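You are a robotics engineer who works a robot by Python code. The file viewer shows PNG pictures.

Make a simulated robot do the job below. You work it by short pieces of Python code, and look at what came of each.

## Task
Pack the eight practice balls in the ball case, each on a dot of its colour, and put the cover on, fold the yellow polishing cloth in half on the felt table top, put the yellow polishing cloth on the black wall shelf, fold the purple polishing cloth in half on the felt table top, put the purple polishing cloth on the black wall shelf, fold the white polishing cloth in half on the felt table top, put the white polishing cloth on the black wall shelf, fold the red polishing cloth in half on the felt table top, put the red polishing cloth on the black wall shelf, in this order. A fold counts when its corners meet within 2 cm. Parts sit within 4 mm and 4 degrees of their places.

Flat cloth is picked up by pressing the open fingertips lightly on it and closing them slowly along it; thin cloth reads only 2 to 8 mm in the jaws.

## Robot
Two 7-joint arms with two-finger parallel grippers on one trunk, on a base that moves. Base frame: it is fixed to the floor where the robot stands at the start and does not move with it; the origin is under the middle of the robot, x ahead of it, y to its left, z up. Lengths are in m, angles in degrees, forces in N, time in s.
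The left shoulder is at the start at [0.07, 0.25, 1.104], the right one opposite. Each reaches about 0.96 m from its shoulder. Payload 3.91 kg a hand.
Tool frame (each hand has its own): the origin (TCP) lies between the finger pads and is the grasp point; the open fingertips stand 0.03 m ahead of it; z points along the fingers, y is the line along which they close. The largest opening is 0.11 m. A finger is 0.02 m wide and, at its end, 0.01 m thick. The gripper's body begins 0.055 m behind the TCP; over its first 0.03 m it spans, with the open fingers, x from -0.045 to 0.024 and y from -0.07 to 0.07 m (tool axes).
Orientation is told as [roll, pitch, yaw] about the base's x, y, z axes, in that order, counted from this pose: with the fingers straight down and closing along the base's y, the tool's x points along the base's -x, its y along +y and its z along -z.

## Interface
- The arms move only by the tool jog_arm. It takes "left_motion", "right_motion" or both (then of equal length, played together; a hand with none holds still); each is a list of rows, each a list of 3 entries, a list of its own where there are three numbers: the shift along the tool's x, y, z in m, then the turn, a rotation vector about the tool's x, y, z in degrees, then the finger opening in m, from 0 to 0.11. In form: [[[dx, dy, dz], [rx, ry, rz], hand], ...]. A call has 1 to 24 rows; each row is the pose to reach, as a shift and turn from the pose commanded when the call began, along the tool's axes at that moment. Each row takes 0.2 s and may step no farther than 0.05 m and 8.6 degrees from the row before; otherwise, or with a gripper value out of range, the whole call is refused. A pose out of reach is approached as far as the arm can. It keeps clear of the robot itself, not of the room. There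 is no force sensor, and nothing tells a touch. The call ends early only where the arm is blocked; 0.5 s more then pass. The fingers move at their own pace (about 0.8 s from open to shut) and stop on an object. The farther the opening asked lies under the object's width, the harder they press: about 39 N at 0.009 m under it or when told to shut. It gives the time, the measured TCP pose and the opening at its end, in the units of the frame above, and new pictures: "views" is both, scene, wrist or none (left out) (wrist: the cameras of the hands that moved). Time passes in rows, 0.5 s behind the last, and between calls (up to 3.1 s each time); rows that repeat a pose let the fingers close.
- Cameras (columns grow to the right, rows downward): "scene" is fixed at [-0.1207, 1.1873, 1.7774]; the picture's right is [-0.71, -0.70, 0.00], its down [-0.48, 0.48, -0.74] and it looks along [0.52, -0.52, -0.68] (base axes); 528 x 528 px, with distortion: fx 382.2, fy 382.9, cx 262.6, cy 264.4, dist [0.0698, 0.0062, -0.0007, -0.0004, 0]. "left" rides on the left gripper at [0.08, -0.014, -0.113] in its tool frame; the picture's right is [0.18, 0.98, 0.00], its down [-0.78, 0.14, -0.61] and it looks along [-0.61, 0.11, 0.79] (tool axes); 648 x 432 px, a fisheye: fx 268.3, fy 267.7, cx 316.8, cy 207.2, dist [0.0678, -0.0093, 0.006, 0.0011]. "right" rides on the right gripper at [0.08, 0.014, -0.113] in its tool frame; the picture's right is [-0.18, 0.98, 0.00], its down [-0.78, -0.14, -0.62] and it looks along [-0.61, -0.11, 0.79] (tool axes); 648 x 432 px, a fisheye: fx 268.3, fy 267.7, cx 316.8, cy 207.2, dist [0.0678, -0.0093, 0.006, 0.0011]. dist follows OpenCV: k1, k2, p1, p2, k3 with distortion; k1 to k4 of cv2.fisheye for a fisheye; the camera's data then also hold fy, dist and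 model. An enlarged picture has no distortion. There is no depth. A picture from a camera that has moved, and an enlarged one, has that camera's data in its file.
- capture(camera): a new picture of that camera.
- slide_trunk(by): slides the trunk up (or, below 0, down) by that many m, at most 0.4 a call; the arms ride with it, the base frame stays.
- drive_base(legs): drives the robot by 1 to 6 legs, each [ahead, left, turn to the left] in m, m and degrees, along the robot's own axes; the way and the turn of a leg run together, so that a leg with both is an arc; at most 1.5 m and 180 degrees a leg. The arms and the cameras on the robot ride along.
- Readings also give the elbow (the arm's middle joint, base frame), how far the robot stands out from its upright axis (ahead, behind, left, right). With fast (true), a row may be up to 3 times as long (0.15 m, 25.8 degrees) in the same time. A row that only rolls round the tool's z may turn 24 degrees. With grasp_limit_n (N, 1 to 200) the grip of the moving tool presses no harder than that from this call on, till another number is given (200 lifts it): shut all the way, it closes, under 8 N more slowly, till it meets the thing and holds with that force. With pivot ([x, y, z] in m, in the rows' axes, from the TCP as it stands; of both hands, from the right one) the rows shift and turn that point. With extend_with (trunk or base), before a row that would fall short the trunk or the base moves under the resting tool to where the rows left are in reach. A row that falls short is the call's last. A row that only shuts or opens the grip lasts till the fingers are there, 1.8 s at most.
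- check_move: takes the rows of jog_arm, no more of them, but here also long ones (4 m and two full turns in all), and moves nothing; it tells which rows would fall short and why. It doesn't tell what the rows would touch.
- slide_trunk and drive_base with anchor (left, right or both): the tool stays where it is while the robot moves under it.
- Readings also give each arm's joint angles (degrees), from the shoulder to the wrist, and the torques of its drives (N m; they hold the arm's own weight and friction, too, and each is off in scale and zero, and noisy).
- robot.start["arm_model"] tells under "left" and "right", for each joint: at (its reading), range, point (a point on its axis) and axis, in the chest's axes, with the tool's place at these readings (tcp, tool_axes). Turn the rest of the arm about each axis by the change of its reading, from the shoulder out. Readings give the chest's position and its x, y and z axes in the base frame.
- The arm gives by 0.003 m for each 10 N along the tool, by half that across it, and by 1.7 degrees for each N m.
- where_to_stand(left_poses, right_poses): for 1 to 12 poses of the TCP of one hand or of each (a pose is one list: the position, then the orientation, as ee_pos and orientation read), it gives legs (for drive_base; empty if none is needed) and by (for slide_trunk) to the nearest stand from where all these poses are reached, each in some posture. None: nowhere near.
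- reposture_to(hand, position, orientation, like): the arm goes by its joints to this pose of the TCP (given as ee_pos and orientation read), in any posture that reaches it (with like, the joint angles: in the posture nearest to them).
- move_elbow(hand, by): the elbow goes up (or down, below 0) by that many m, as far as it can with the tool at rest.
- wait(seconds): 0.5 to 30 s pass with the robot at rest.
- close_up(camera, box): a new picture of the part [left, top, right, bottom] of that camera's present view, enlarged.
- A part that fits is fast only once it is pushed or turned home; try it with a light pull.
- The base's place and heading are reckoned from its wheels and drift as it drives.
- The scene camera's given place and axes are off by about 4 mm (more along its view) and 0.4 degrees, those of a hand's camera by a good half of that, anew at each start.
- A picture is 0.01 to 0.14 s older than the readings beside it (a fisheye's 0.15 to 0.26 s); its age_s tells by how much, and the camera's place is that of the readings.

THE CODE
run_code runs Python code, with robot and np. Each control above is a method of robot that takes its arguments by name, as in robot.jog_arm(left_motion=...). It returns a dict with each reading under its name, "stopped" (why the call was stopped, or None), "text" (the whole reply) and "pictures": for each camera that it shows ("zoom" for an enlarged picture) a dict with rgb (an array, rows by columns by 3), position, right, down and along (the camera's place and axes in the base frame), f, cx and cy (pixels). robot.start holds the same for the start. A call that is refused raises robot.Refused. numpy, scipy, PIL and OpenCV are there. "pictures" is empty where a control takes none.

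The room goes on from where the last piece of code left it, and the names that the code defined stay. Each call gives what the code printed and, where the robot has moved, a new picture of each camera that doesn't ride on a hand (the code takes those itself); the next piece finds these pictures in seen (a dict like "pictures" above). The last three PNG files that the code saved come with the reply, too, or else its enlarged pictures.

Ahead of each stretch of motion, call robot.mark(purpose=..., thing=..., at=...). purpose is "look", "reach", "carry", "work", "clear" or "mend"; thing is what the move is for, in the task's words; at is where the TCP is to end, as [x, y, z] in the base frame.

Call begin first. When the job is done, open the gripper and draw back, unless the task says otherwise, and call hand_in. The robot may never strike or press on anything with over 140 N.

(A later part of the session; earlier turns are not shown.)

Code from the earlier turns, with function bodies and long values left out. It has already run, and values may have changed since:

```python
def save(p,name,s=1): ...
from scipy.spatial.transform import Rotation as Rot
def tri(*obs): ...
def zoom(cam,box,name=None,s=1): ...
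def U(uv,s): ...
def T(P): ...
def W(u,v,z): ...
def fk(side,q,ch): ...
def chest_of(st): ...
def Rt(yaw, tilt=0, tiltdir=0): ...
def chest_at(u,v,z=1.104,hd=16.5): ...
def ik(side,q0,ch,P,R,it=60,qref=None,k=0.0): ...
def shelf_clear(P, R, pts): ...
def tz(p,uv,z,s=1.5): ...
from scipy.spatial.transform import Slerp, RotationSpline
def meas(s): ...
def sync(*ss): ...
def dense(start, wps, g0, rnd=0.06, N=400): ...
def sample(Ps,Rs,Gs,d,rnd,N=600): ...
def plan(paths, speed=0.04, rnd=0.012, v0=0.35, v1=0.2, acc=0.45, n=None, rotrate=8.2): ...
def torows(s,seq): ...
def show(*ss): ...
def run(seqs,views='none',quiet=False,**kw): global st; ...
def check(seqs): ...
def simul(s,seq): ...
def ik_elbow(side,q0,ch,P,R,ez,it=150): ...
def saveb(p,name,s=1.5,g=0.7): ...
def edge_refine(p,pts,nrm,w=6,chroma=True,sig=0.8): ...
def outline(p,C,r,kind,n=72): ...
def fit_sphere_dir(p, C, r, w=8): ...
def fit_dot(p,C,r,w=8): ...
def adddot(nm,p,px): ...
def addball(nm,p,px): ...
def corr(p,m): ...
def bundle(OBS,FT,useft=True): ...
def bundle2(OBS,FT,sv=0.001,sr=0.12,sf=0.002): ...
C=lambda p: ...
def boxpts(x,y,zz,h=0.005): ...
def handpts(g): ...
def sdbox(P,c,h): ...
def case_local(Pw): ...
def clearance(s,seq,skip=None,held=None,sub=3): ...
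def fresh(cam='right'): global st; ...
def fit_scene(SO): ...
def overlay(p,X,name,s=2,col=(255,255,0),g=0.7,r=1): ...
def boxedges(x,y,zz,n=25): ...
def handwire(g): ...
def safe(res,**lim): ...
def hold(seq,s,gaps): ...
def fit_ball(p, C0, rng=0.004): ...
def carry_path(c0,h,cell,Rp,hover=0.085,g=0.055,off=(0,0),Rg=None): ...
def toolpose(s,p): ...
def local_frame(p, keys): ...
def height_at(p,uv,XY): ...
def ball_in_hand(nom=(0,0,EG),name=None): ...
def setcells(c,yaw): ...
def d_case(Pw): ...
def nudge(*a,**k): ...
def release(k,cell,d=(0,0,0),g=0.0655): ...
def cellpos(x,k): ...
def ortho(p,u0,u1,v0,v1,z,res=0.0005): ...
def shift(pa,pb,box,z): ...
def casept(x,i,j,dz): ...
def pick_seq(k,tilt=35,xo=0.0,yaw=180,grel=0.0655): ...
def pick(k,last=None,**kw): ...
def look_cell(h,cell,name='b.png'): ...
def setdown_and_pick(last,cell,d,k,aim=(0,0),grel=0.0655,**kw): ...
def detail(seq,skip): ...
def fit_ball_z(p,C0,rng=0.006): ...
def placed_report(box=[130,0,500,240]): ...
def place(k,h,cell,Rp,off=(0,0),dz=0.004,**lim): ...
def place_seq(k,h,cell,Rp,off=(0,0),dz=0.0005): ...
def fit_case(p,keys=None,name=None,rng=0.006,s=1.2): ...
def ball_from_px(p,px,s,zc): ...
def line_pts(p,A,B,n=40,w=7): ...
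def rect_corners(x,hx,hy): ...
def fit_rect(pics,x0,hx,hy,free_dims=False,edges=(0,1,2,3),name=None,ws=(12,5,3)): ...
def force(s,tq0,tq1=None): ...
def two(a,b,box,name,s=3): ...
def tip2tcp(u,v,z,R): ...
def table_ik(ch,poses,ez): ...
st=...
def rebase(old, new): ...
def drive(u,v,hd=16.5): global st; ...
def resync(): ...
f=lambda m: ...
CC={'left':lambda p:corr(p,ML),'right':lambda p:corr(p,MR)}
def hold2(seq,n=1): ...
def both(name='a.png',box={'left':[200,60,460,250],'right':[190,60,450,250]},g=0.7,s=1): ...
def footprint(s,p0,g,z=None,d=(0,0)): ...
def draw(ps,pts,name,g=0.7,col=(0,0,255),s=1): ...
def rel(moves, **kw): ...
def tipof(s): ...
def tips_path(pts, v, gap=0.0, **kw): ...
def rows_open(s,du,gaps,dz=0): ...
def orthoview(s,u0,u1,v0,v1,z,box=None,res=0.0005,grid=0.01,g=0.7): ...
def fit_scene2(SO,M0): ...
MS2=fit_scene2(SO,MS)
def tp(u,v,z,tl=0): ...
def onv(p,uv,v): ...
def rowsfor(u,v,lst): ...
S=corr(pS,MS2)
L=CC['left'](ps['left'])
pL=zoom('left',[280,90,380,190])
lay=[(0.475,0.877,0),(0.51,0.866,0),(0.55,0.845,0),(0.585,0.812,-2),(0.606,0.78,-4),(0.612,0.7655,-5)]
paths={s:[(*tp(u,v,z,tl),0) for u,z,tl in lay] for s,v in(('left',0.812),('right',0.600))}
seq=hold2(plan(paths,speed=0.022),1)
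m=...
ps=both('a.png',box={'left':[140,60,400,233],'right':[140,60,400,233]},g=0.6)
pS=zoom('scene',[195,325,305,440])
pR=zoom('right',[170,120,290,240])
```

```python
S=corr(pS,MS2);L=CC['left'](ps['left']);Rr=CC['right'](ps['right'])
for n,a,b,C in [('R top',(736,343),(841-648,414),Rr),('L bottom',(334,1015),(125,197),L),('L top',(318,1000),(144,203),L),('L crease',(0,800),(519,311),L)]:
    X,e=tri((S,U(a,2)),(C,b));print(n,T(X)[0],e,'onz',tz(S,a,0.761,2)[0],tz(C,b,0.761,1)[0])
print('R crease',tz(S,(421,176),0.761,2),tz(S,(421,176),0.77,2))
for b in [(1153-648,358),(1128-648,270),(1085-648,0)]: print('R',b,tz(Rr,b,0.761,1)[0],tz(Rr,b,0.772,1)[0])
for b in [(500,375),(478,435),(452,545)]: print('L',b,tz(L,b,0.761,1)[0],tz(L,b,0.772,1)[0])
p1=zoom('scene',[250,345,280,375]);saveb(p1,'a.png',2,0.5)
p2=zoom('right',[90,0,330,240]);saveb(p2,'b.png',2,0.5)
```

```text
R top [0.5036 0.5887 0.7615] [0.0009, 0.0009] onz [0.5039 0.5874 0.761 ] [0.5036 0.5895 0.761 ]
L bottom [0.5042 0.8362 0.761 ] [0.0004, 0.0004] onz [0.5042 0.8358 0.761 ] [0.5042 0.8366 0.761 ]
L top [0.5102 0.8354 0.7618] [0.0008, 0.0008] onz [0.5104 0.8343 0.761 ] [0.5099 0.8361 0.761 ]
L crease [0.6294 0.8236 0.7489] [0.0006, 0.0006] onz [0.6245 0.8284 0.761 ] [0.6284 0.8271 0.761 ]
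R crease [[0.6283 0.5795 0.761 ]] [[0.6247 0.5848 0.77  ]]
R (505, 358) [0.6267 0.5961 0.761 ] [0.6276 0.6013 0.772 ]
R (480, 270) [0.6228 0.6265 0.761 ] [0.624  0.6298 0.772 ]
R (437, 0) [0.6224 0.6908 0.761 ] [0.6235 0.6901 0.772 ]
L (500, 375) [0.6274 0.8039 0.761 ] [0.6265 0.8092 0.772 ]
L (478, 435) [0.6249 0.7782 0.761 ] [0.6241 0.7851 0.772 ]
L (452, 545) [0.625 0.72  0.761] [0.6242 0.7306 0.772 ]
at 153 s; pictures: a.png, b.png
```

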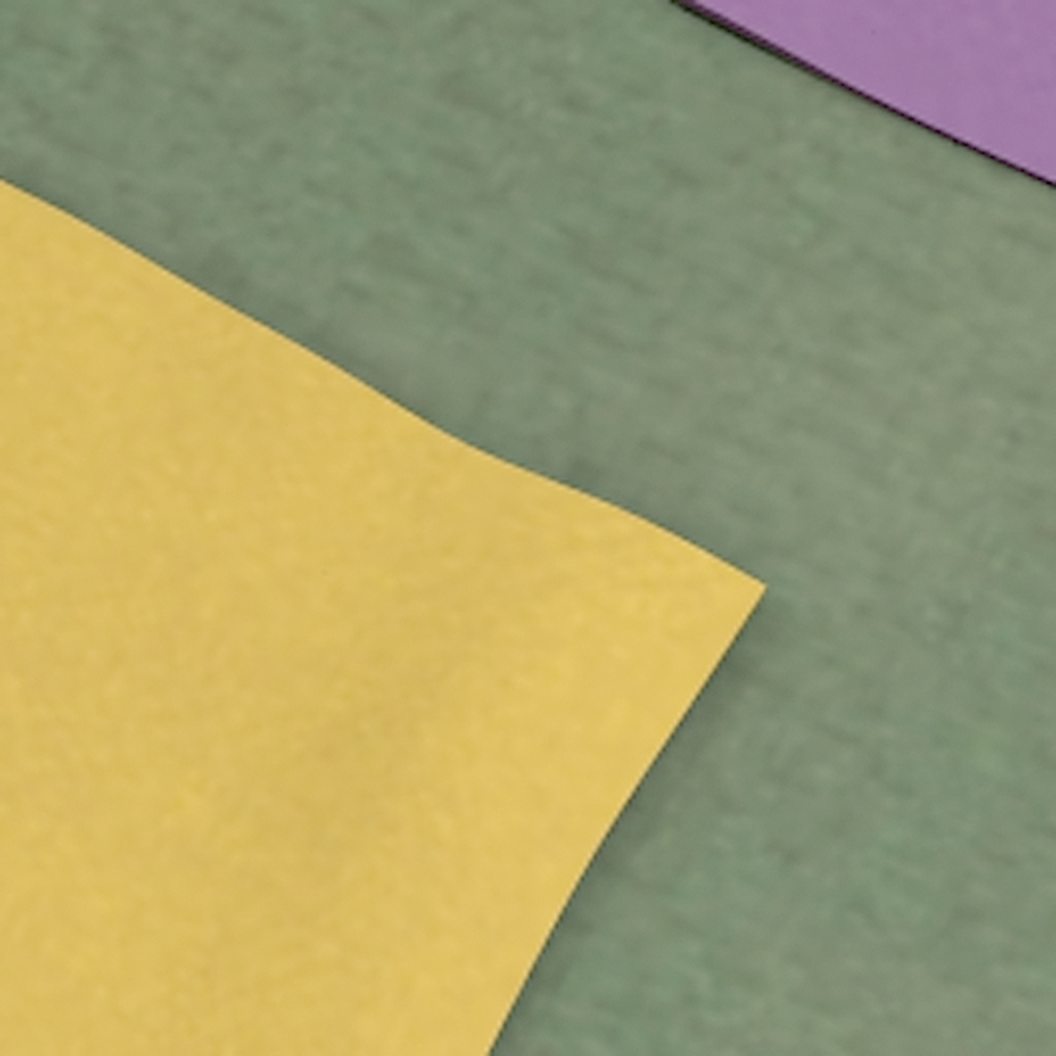

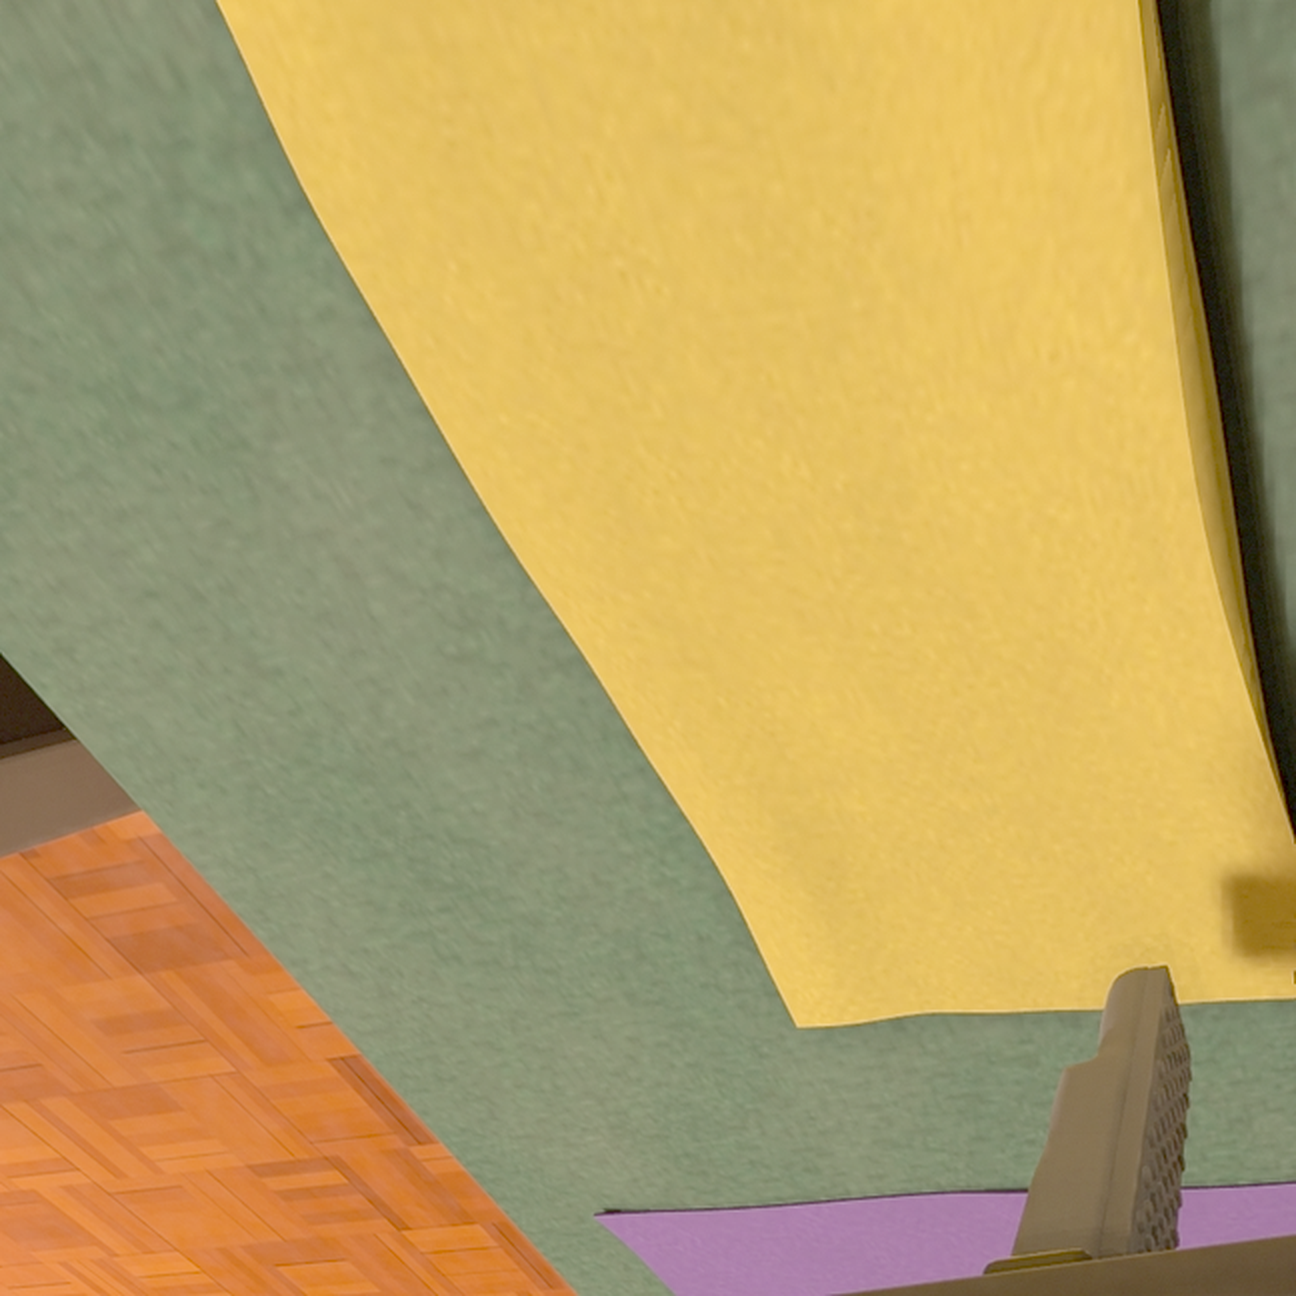

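```python
def simpath(s,q,items):
    q=np.array(q,float)
    for nm,ch,u,v,z,tl,yaw in items:
        R=Rt(yaw,tl);P=tip2tcp(u,v,z,R)
        p0,R0,_,_=fk(s,q,ch)
        for t in np.linspace(0.1,1,10):
            Rm=Slerp([0,1],Rot.from_matrix([R0,R]))([t]).as_matrix()[0]
            q,e,pts=ik(s,q,ch,p0+(P-p0)*t,Rm)
        print(s,nm,q.round(0).astype(int),'e%.3f'%e,'elbow',T(pts[3])[0].round(2),'wrist',T(pts[5])[0].round(2),'sh %.3f'%shelf_clear(P,R,pts))
    return q
c0=chest_of(st)
for cz in (1.264,1.40):
  c1=chest_at(0.0,0.713,cz);c2=chest_at(0.2,0.54,cz)
  for s,dv,yaw,dq in(('left',0.106,270,0),('right',-0.106,270,0),('right',-0.106,90,180)):
    q=np.array(st[s+'_joint angles']);q[6]+=dq
    simpath(s,q,[('hang',c0,0.58,0.706+dv,0.90,10,yaw),('up',c1,0.55,0.76+dv,1.20,30,yaw),('edge',c2,0.85,0.59+dv,1.20,35,yaw),('end',c2,1.06,0.59+dv,1.128,40,yaw)])
  print()
```

```text
left hang [ 75  31 -93 102  66 -79 -17] e0.000 elbow [0.4  1.15 1.17] wrist [0.54 0.81 1.12] sh 0.191
left up [ 99  43 -79 123  75 -95 -13] e0.000 elbow [0.37 1.22 1.32] wrist [0.44 0.87 1.39] sh 0.332
left edge [ 97  40 -81 109  67 -88 -22] e0.000 elbow [0.58 1.03 1.31] wrist [0.72 0.7  1.38] sh 0.127
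left end [ 90  25 -85  69  59 -67 -41] e0.000 elbow [0.64 0.94 1.27] wrist [0.92 0.7  1.3 ] sh 0.026
right hang [  93   30 -116  103 -104   63  -10] e0.000 elbow [0.43 0.28 1.27] wrist [0.54 0.6  1.12] sh 0.181
right up [ 120   28 -102  117  -96   79   -1] e0.000 elbow [0.38 0.29 1.44] wrist [0.44 0.65 1.39] sh 0.312
right edge [ 116   25 -105  103 -102   74   -9] e0.000 elbow [0.6  0.14 1.42] wrist [0.72 0.48 1.38] sh 0.127
right end [ 102   12 -107   62 -107   58  -30] e0.000 elbow [0.66 0.23 1.34] wrist [0.92 0.48 1.3 ] sh 0.026
right hang [  93   29 -116  103 -104   63  170] e0.000 elbow [0.43 0.28 1.27] wrist [0.54 0.6  1.12] sh 0.181
right up [  88   25  -68  117 -113  109  172] e0.000 elbow [0.44 0.31 1.26] wrist [0.44 0.65 1.39] sh 0.312
right edge [  88   24  -71  103 -122   99  161] e0.000 elbow [0.64 0.14 1.26] wrist [0.72 0.48 1.38] sh 0.127
right end [  85   12  -75   62 -131   73  140] e0.000 elbow [0.66 0.22 1.24] wrist [0.92 0.48 1.3 ] sh 0.026

left hang [ 75  31 -93 102  66 -79 -17] e0.000 elbow [0.4  1.15 1.17] wrist [0.54 0.81 1.12] sh 0.191
left up [ 87  45 -88 126  58 -86  -8] e0.000 elbow [0.37 1.23 1.39] wrist [0.44 0.87 1.39] sh 0.332
left edge [ 86  41 -89 112  54 -79 -16] e0.000 elbow [0.58 1.04 1.38] wrist [0.72 0.7  1.38] sh 0.127
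left end [ 81  24 -90  67  52 -56 -35] e0.000 elbow [0.64 0.93 1.34] wrist [0.92 0.7  1.3 ] sh 0.026
right hang [  93   30 -116  103 -104   63  -10] e0.000 elbow [0.43 0.28 1.27] wrist [0.54 0.6  1.12] sh 0.181
right up [ 108   26 -110  120 -113   74    9] e0.000 elbow [0.42 0.3  1.5 ] wrist [0.44 0.65 1.39] sh 0.312
right edge [ 105   24 -112  106 -117   68    1] e0.000 elbow [0.63 0.14 1.49] wrist [0.72 0.48 1.38] sh 0.127
right end [  92   10 -113   60 -115   49  -23] e0.000 elbow [0.67 0.24 1.41] wrist [0.92 0.48 1.3 ] sh 0.026
right hang [  93   29 -116  103 -104   63  170] e0.000 elbow [0.43 0.28 1.27] wrist [0.54 0.6  1.12] sh 0.181
right up [  73   27  -73  120 -130  103  172] e0.000 elbow [0.42 0.3  1.3 ] wrist [0.44 0.65 1.39] sh 0.312
right edge [  74   25  -74  106 -135   93  163] e0.000 elbow [0.63 0.13 1.31] wrist [0.72 0.48 1.38] sh 0.127
right end [  74   11  -76   60 -140   65  143] e0.000 elbow [0.65 0.23 1.3 ] wrist [0.92 0.48 1.3 ] sh 0.026
at 153 s; pictures: none, as the robot has not moved
```

```python
ROLL=[(-3,19),(-6.5,19),(-10,19),(-13,19),(-15.25,15.5),(-16.25,11.5),(-15,8),(-13.2,4),(-12.2,0),(-12.2,0)]
def regrip_rows(uc,v,z0=0.7597,tl=-5):
    c=uc-0.0038
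    r=[(*tp(c-0.004,v,z0+0.026,tl),0.021),(*tp(c-0.001,v,z0+0.017,tl),0.019) ,(*tp(c,v,z0+0.009,tl),0.019),(*tp(c,v,z0+0.003,tl),0.019),(*tp(c,v,z0,tl),0.019)]
    r=[(P,R,0.0205) for P,R,g in r]
    r+=[(*tp(c+du/1000,v,z0+(0.0003 if g<19 else 0),tl),(0.0205 if g==19 else g/1000)) for du,g in ROLL]
    return r
robot.mark(purpose='reach',thing='yellow polishing cloth',at=list(W(0.613,0.812,0.79)))
seq={'left':regrip_rows(0.627,0.812),'right':regrip_rows(0.6272,0.600)}
run(seq)
pL=zoom('left',[260,100,370,210]);pR=zoom('right',[250,100,360,210])
saveb({'rgb':np.hstack([pL['rgb'],pR['rgb']])},'a.png',1,0.5)
pS=zoom('scene',[195,325,305,440]);saveb(pS,'c.png',2,0.6)
```

```text
left t 156.4 uvz [0.6112 0.8108 0.7917] err mm [-2.5 -1.2  1.8] deg 0.33 gap 0.0027 q [65.7, 20.3, -93.8, 72.2, 75.4, -74.7, -36.6] elbow [0.406 1.086 1.107] chest z 1.2625
right t 156.4 uvz [0.6121 0.6009 0.7922] err mm [-1.7  0.9  2.3] deg 0.1 gap 0.0025 q [78.5, 20.5, -116.0, 74.6, -88.6, 61.1, -33.9] elbow [0.444 0.34  1.181] chest z 1.2625
at 156 s; pictures: scene, a.png, c.png
```

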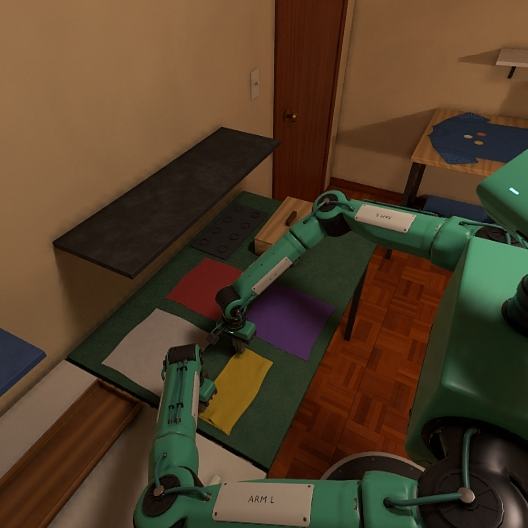

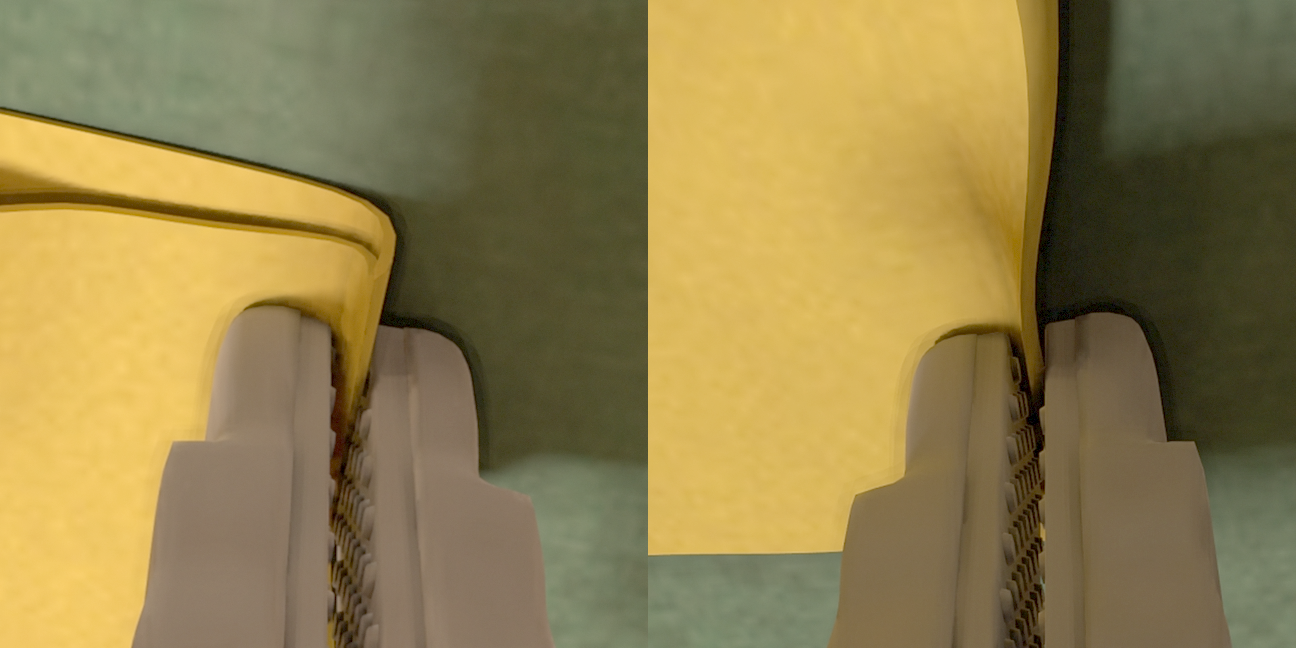

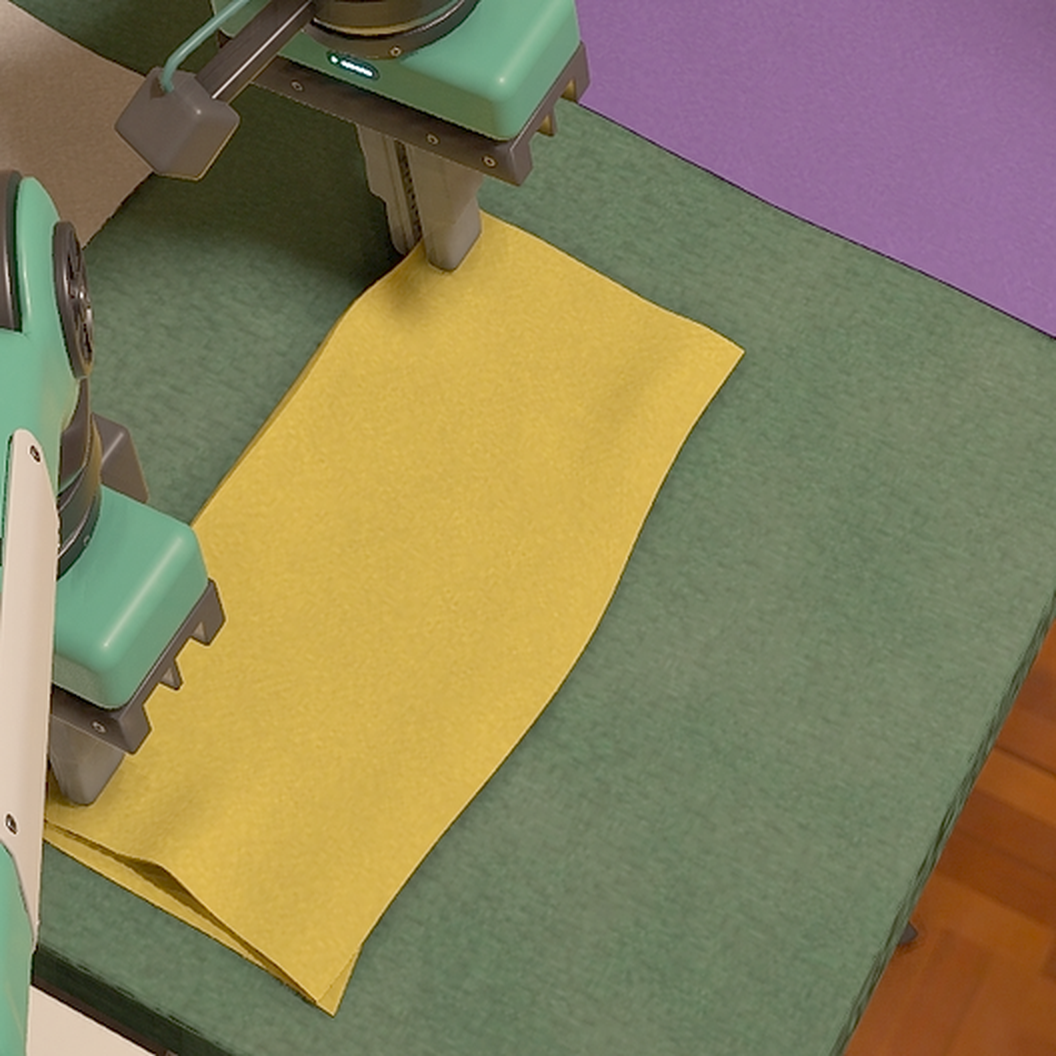

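```python
robot.mark(purpose='carry',thing='yellow polishing cloth',at=list(W(1.04,0.696,1.15)))
pts=[(0.603,0.80,-6),(0.57,0.838,-7),(0.532,0.858,-8)]
paths={s:[(*tp(u,v,z,tl),0) for u,z,tl in pts] for s,v in(('left',0.812),('right',0.600))}
seq=hold2(plan(paths,speed=0.028),1)
run(seq)
ps=both('a.png',box={'left':[220,50,400,230],'right':[220,60,400,240]},g=0.55)
pS=zoom('scene',[205,325,315,450]);saveb(pS,'c.png',2,0.6)
```

```text
left t 158.2 uvz [0.5347 0.8123 0.8882] err mm [-1.5  0.3  0.5] deg 0.36 gap 0.0027 q [70.6, 28.9, -91.8, 95.5, 79.0, -83.5, -23.6] elbow [0.402 1.142 1.144] chest z 1.2629
right t 158.2 uvz [0.5361 0.5989 0.8885] err mm [-0.1 -1.1  0.8] deg 0.22 gap 0.0025 q [87.6, 28.7, -114.9, 97.6, -88.3, 67.0, -21.5] elbow [0.435 0.292 1.238] chest z 1.2629
at 158 s; pictures: scene, a.png, c.png
```

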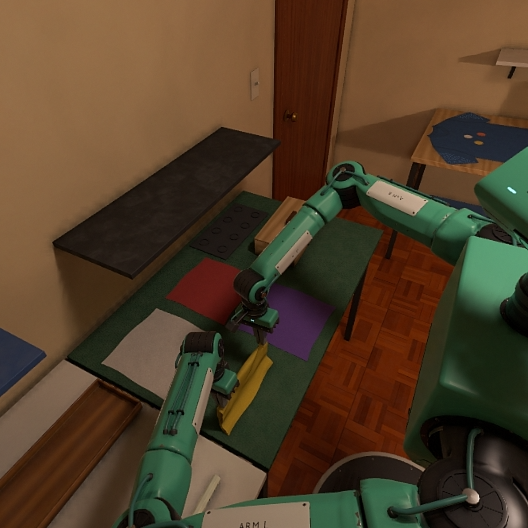

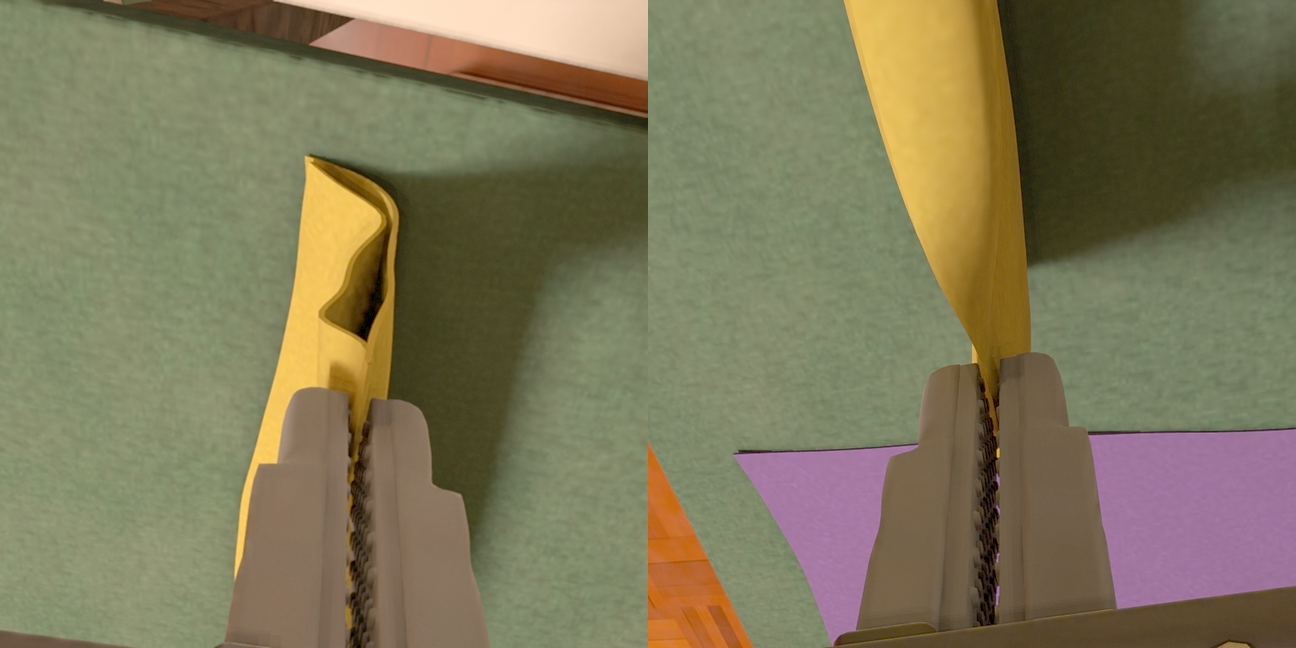

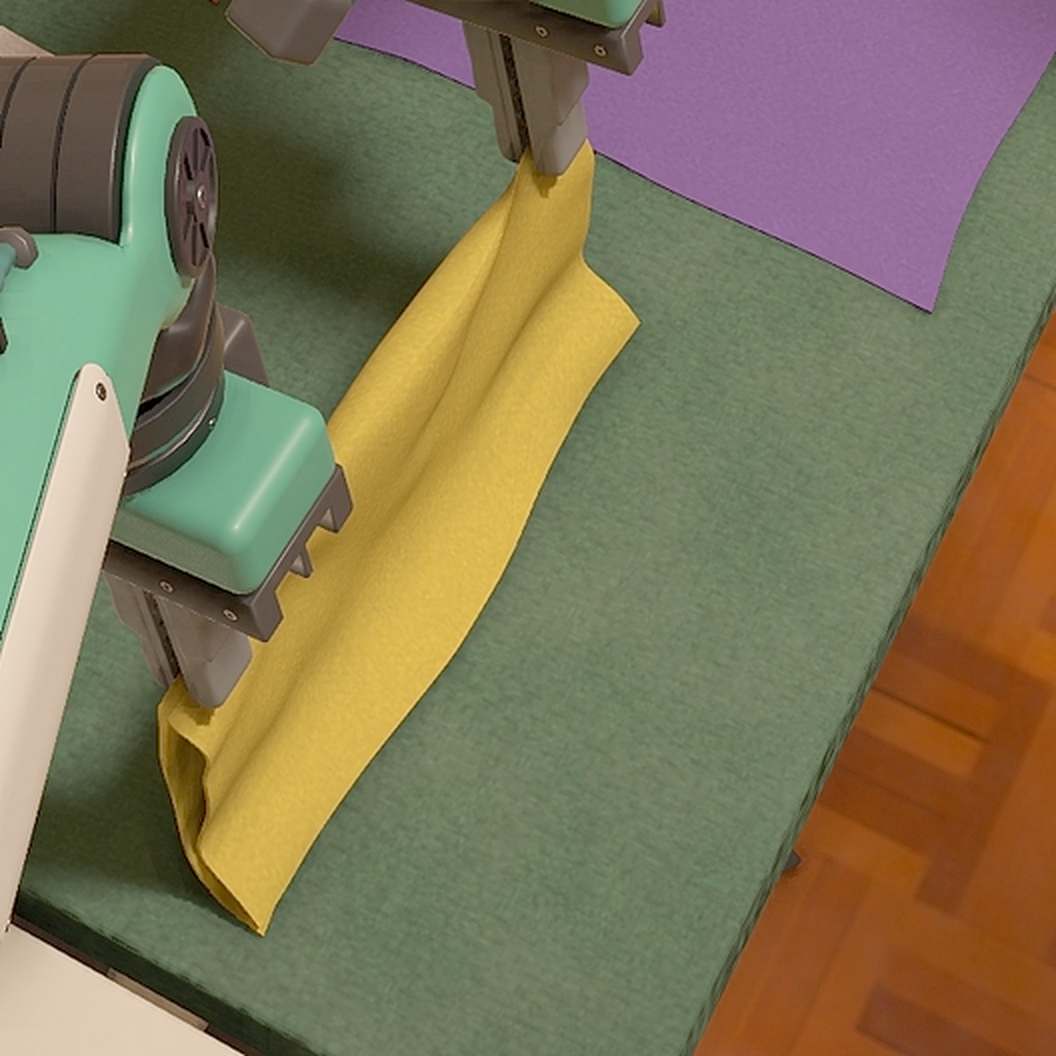

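```python
pts=[(0.528,0.89,-8),(0.53,0.93,-6)]
paths={s:[(*tp(u,v,z,tl),0) for u,z,tl in pts] for s,v in(('left',0.812),('right',0.600))}
seq=hold2(plan(paths,speed=0.03),1)
run(seq)
ps=both('a.png',box={'left':[240,50,400,210],'right':[240,60,400,220]},g=0.55)
pS=zoom('scene',[215,315,325,440]);saveb(pS,'c.png',2,0.6)
```

```text
left t 160.0 uvz [0.5323 0.8108 0.9595] err mm [-0.8 -1.2 -0.3] deg 0.2 gap 0.0027 q [76.5, 30.4, -89.3, 101.3, 83.0, -88.4, -20.0] elbow [0.407 1.15  1.18 ] chest z 1.2623
right t 160.0 uvz [0.5353 0.6003 0.9601] err mm [2.2 0.3 0.3] deg 0.1 gap 0.0025 q [94.6, 31.0, -112.8, 103.1, -84.9, 71.1, -19.6] elbow [0.427 0.276 1.283] chest z 1.2623
at 161 s; pictures: scene, a.png, c.png
```

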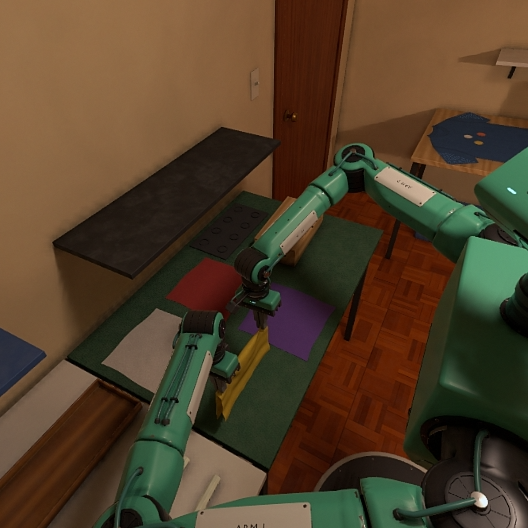

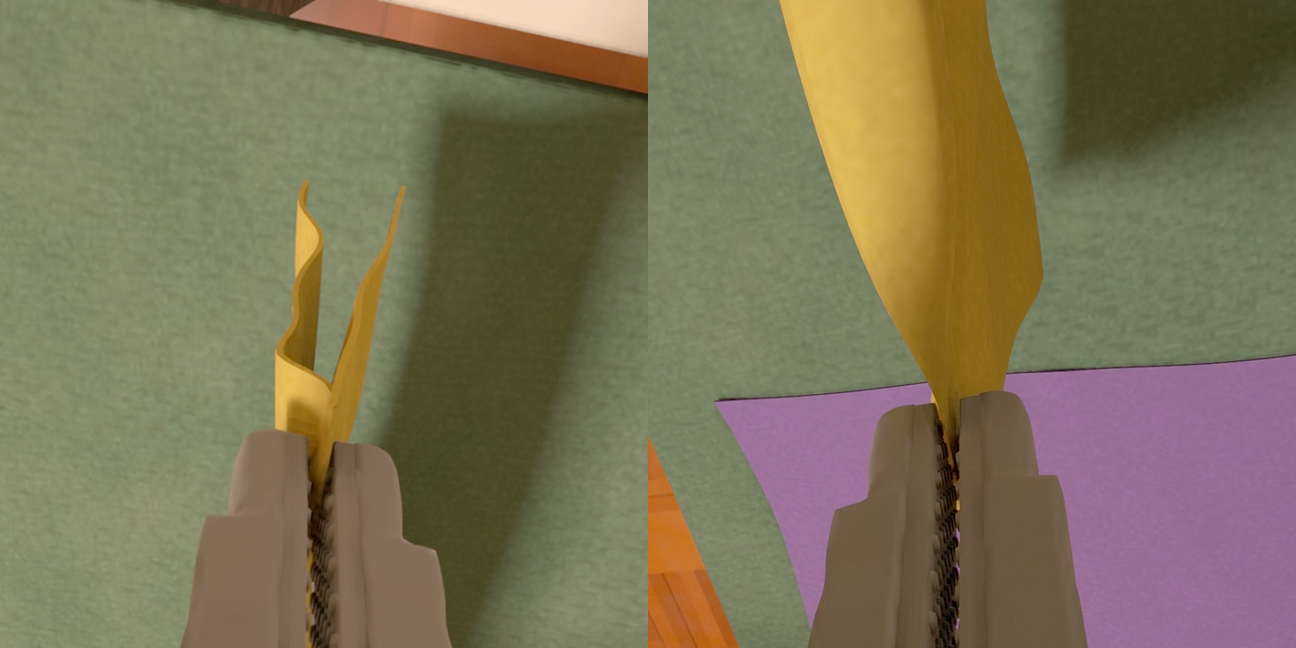

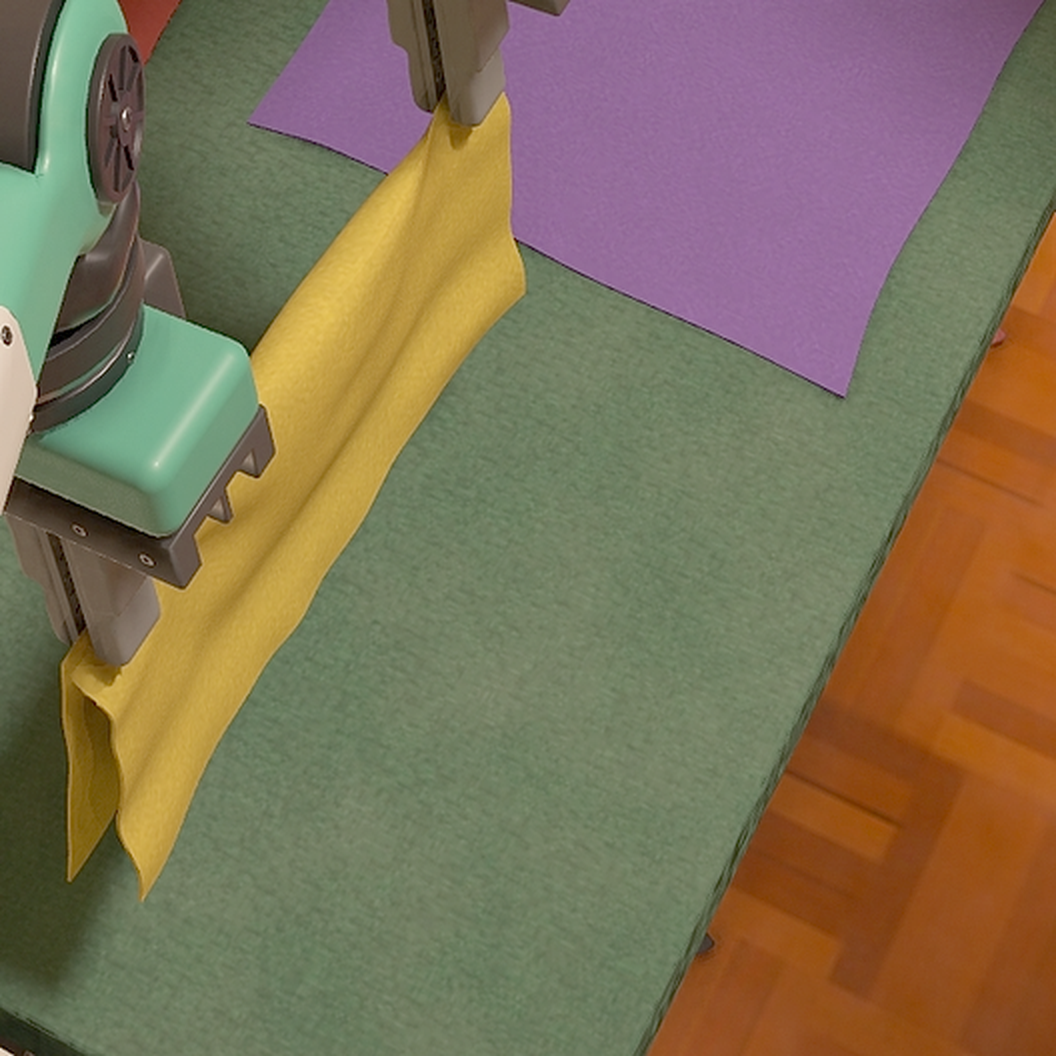

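```python
pts=[(0.535,0.0,1.0,2),(0.54,0.03,1.11,17),(0.545,0.062,1.215,30)]
paths={s:[(*tp(u,v+dv,z,tl),0) for u,dv,z,tl in pts] for s,v in(('left',0.812),('right',0.600))}
seq=plan(paths,speed=0.04)
check(seq)
run(seq)
drive(0.18,0.54)
show('left','right')
ps=both('a.png',box={'left':[100,0,560,300],'right':[100,0,560,300]},g=0.6)
```

```text
9 rows: every row is in reach
left t 164.7 uvz [0.5314 0.8737 1.2397] err mm [ 1.4 -0.3 -1.3] deg 0.3 gap 0.0027 q [99.8, 43.7, -76.9, 122.9, 77.3, -96.2, -14.0] elbow [0.358 1.226 1.319] chest z 1.263
right t 164.7 uvz [0.5296 0.6632 1.2408] err mm [-0.4  1.2 -0.2] deg 0.14 gap 0.0027 q [122.0, 27.5, -101.3, 117.3, -93.5, 80.4, 0.6] elbow [0.383 0.299 1.454] chest z 1.263
None [[0.1758 0.5336 0.    ]] 16.4
left t 167.7 uvz [0.7145 0.6894 1.2386] err mm [ 0.5  0.5 -0.9] deg 0.04 gap 0.0027 q [99.8, 43.7, -76.9, 123.0, 77.2, -96.1, -14.0] elbow [0.545 1.045 1.322] chest z 1.2636
right t 167.7 uvz [0.7081 0.4789 1.2414] err mm [-0.   0.3  0.4] deg 0.02 gap 0.0027 q [122.0, 27.5, -101.3, 117.3, -93.5, 80.4, 0.6] elbow [0.557 0.115 1.451] chest z 1.2636
at 168 s; pictures: scene, a.png
```

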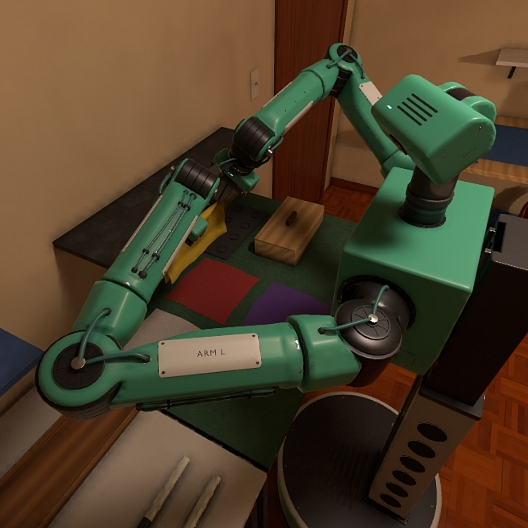

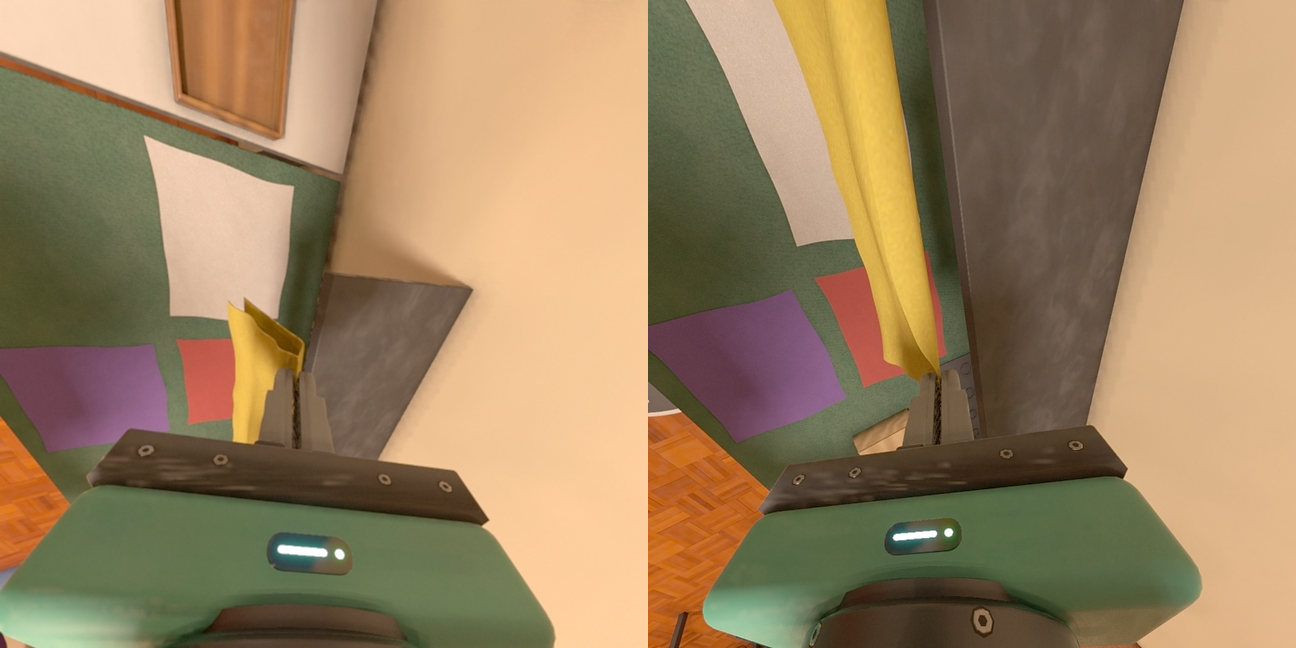

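```python
print(MS2)
pL=zoom('left',[300,80,480,200]);saveb(pL,'a.png',2,0.6)
pR0=robot.capture(camera='right')['pictures']['right'];save(pR0,'b.png',2)
pS=zoom('scene',[40,200,160,320]);saveb(pS,'c.png',2,0.6)
L=CC['left'](ps['left']);Rr=CC['right'](ps['right'])
for b in [(332,274),(472,290),(385,455)]: print('L',b,tz(L,b,1.119,1)[0])
for b in [(938,0),(965,250),(986,430),(1183,0),(1130,240),(1089,422)]: print('R',b,tz(Rr,(b[0]-648,b[1]),1.119,1)[0])
for n,b in [('white nl',(144,135)),('white fl',(294,186)),('white nr',(170,316)),('red nl',(177,339)),('purple fl',(153,345)),('purple fr',(168,432)),('purple nr',(46,451))]: print('L',n,tz(L,b,0.76,1)[0])
for n,b in [('white nr',(797,246)),('red nl',(815,278)),('purple fl',(792,290)),('purple fr',(846,399)),('purple nr',(735,442)),('red nr',(864,388))]: print('R',n,tz(Rr,(b[0]-648,b[1]),0.76,1)[0])
```

```text
[-0.0011  0.0056 -0.004   0.0045  0.0023  0.0005]
L (332, 274) [0.8169 0.7408 1.119 ]
L (472, 290) [1.0893 0.7407 1.119 ]
L (385, 455) [1.1216 0.3584 1.119 ]
R (938, 0) [0.8191 0.669  1.119 ]
R (965, 250) [0.819  0.5418 1.119 ]
R (986, 430) [0.8218 0.3121 1.119 ]
R (1183, 0) [1.0829 0.6794 1.119 ]
R (1130, 240) [1.0898 0.5009 1.119 ]
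R (1089, 422) [1.0994 0.1671 1.119 ]
L white nl [0.7098 0.8381 0.76  ]
L white fl [0.9642 0.8336 0.76  ]
L white nr [0.7068 0.587  0.76  ]
L red nl [0.7137 0.5376 0.76  ]
L purple fl [0.6644 0.5264 0.76  ]
L purple fr [0.6553 0.273  0.76  ]
L purple nr [0.408  0.2915 0.76  ]
R white nr [0.7056 0.5904 0.76  ]
R red nl [0.7111 0.5383 0.76  ]
R purple fl [0.6629 0.5295 0.76  ]
R purple fr [0.6567 0.2805 0.76  ]
R purple nr [0.4077 0.2908 0.76  ]
R red nr [0.7085 0.2888 0.76  ]
at 169 s; pictures: a.png, b.png, c.png
```

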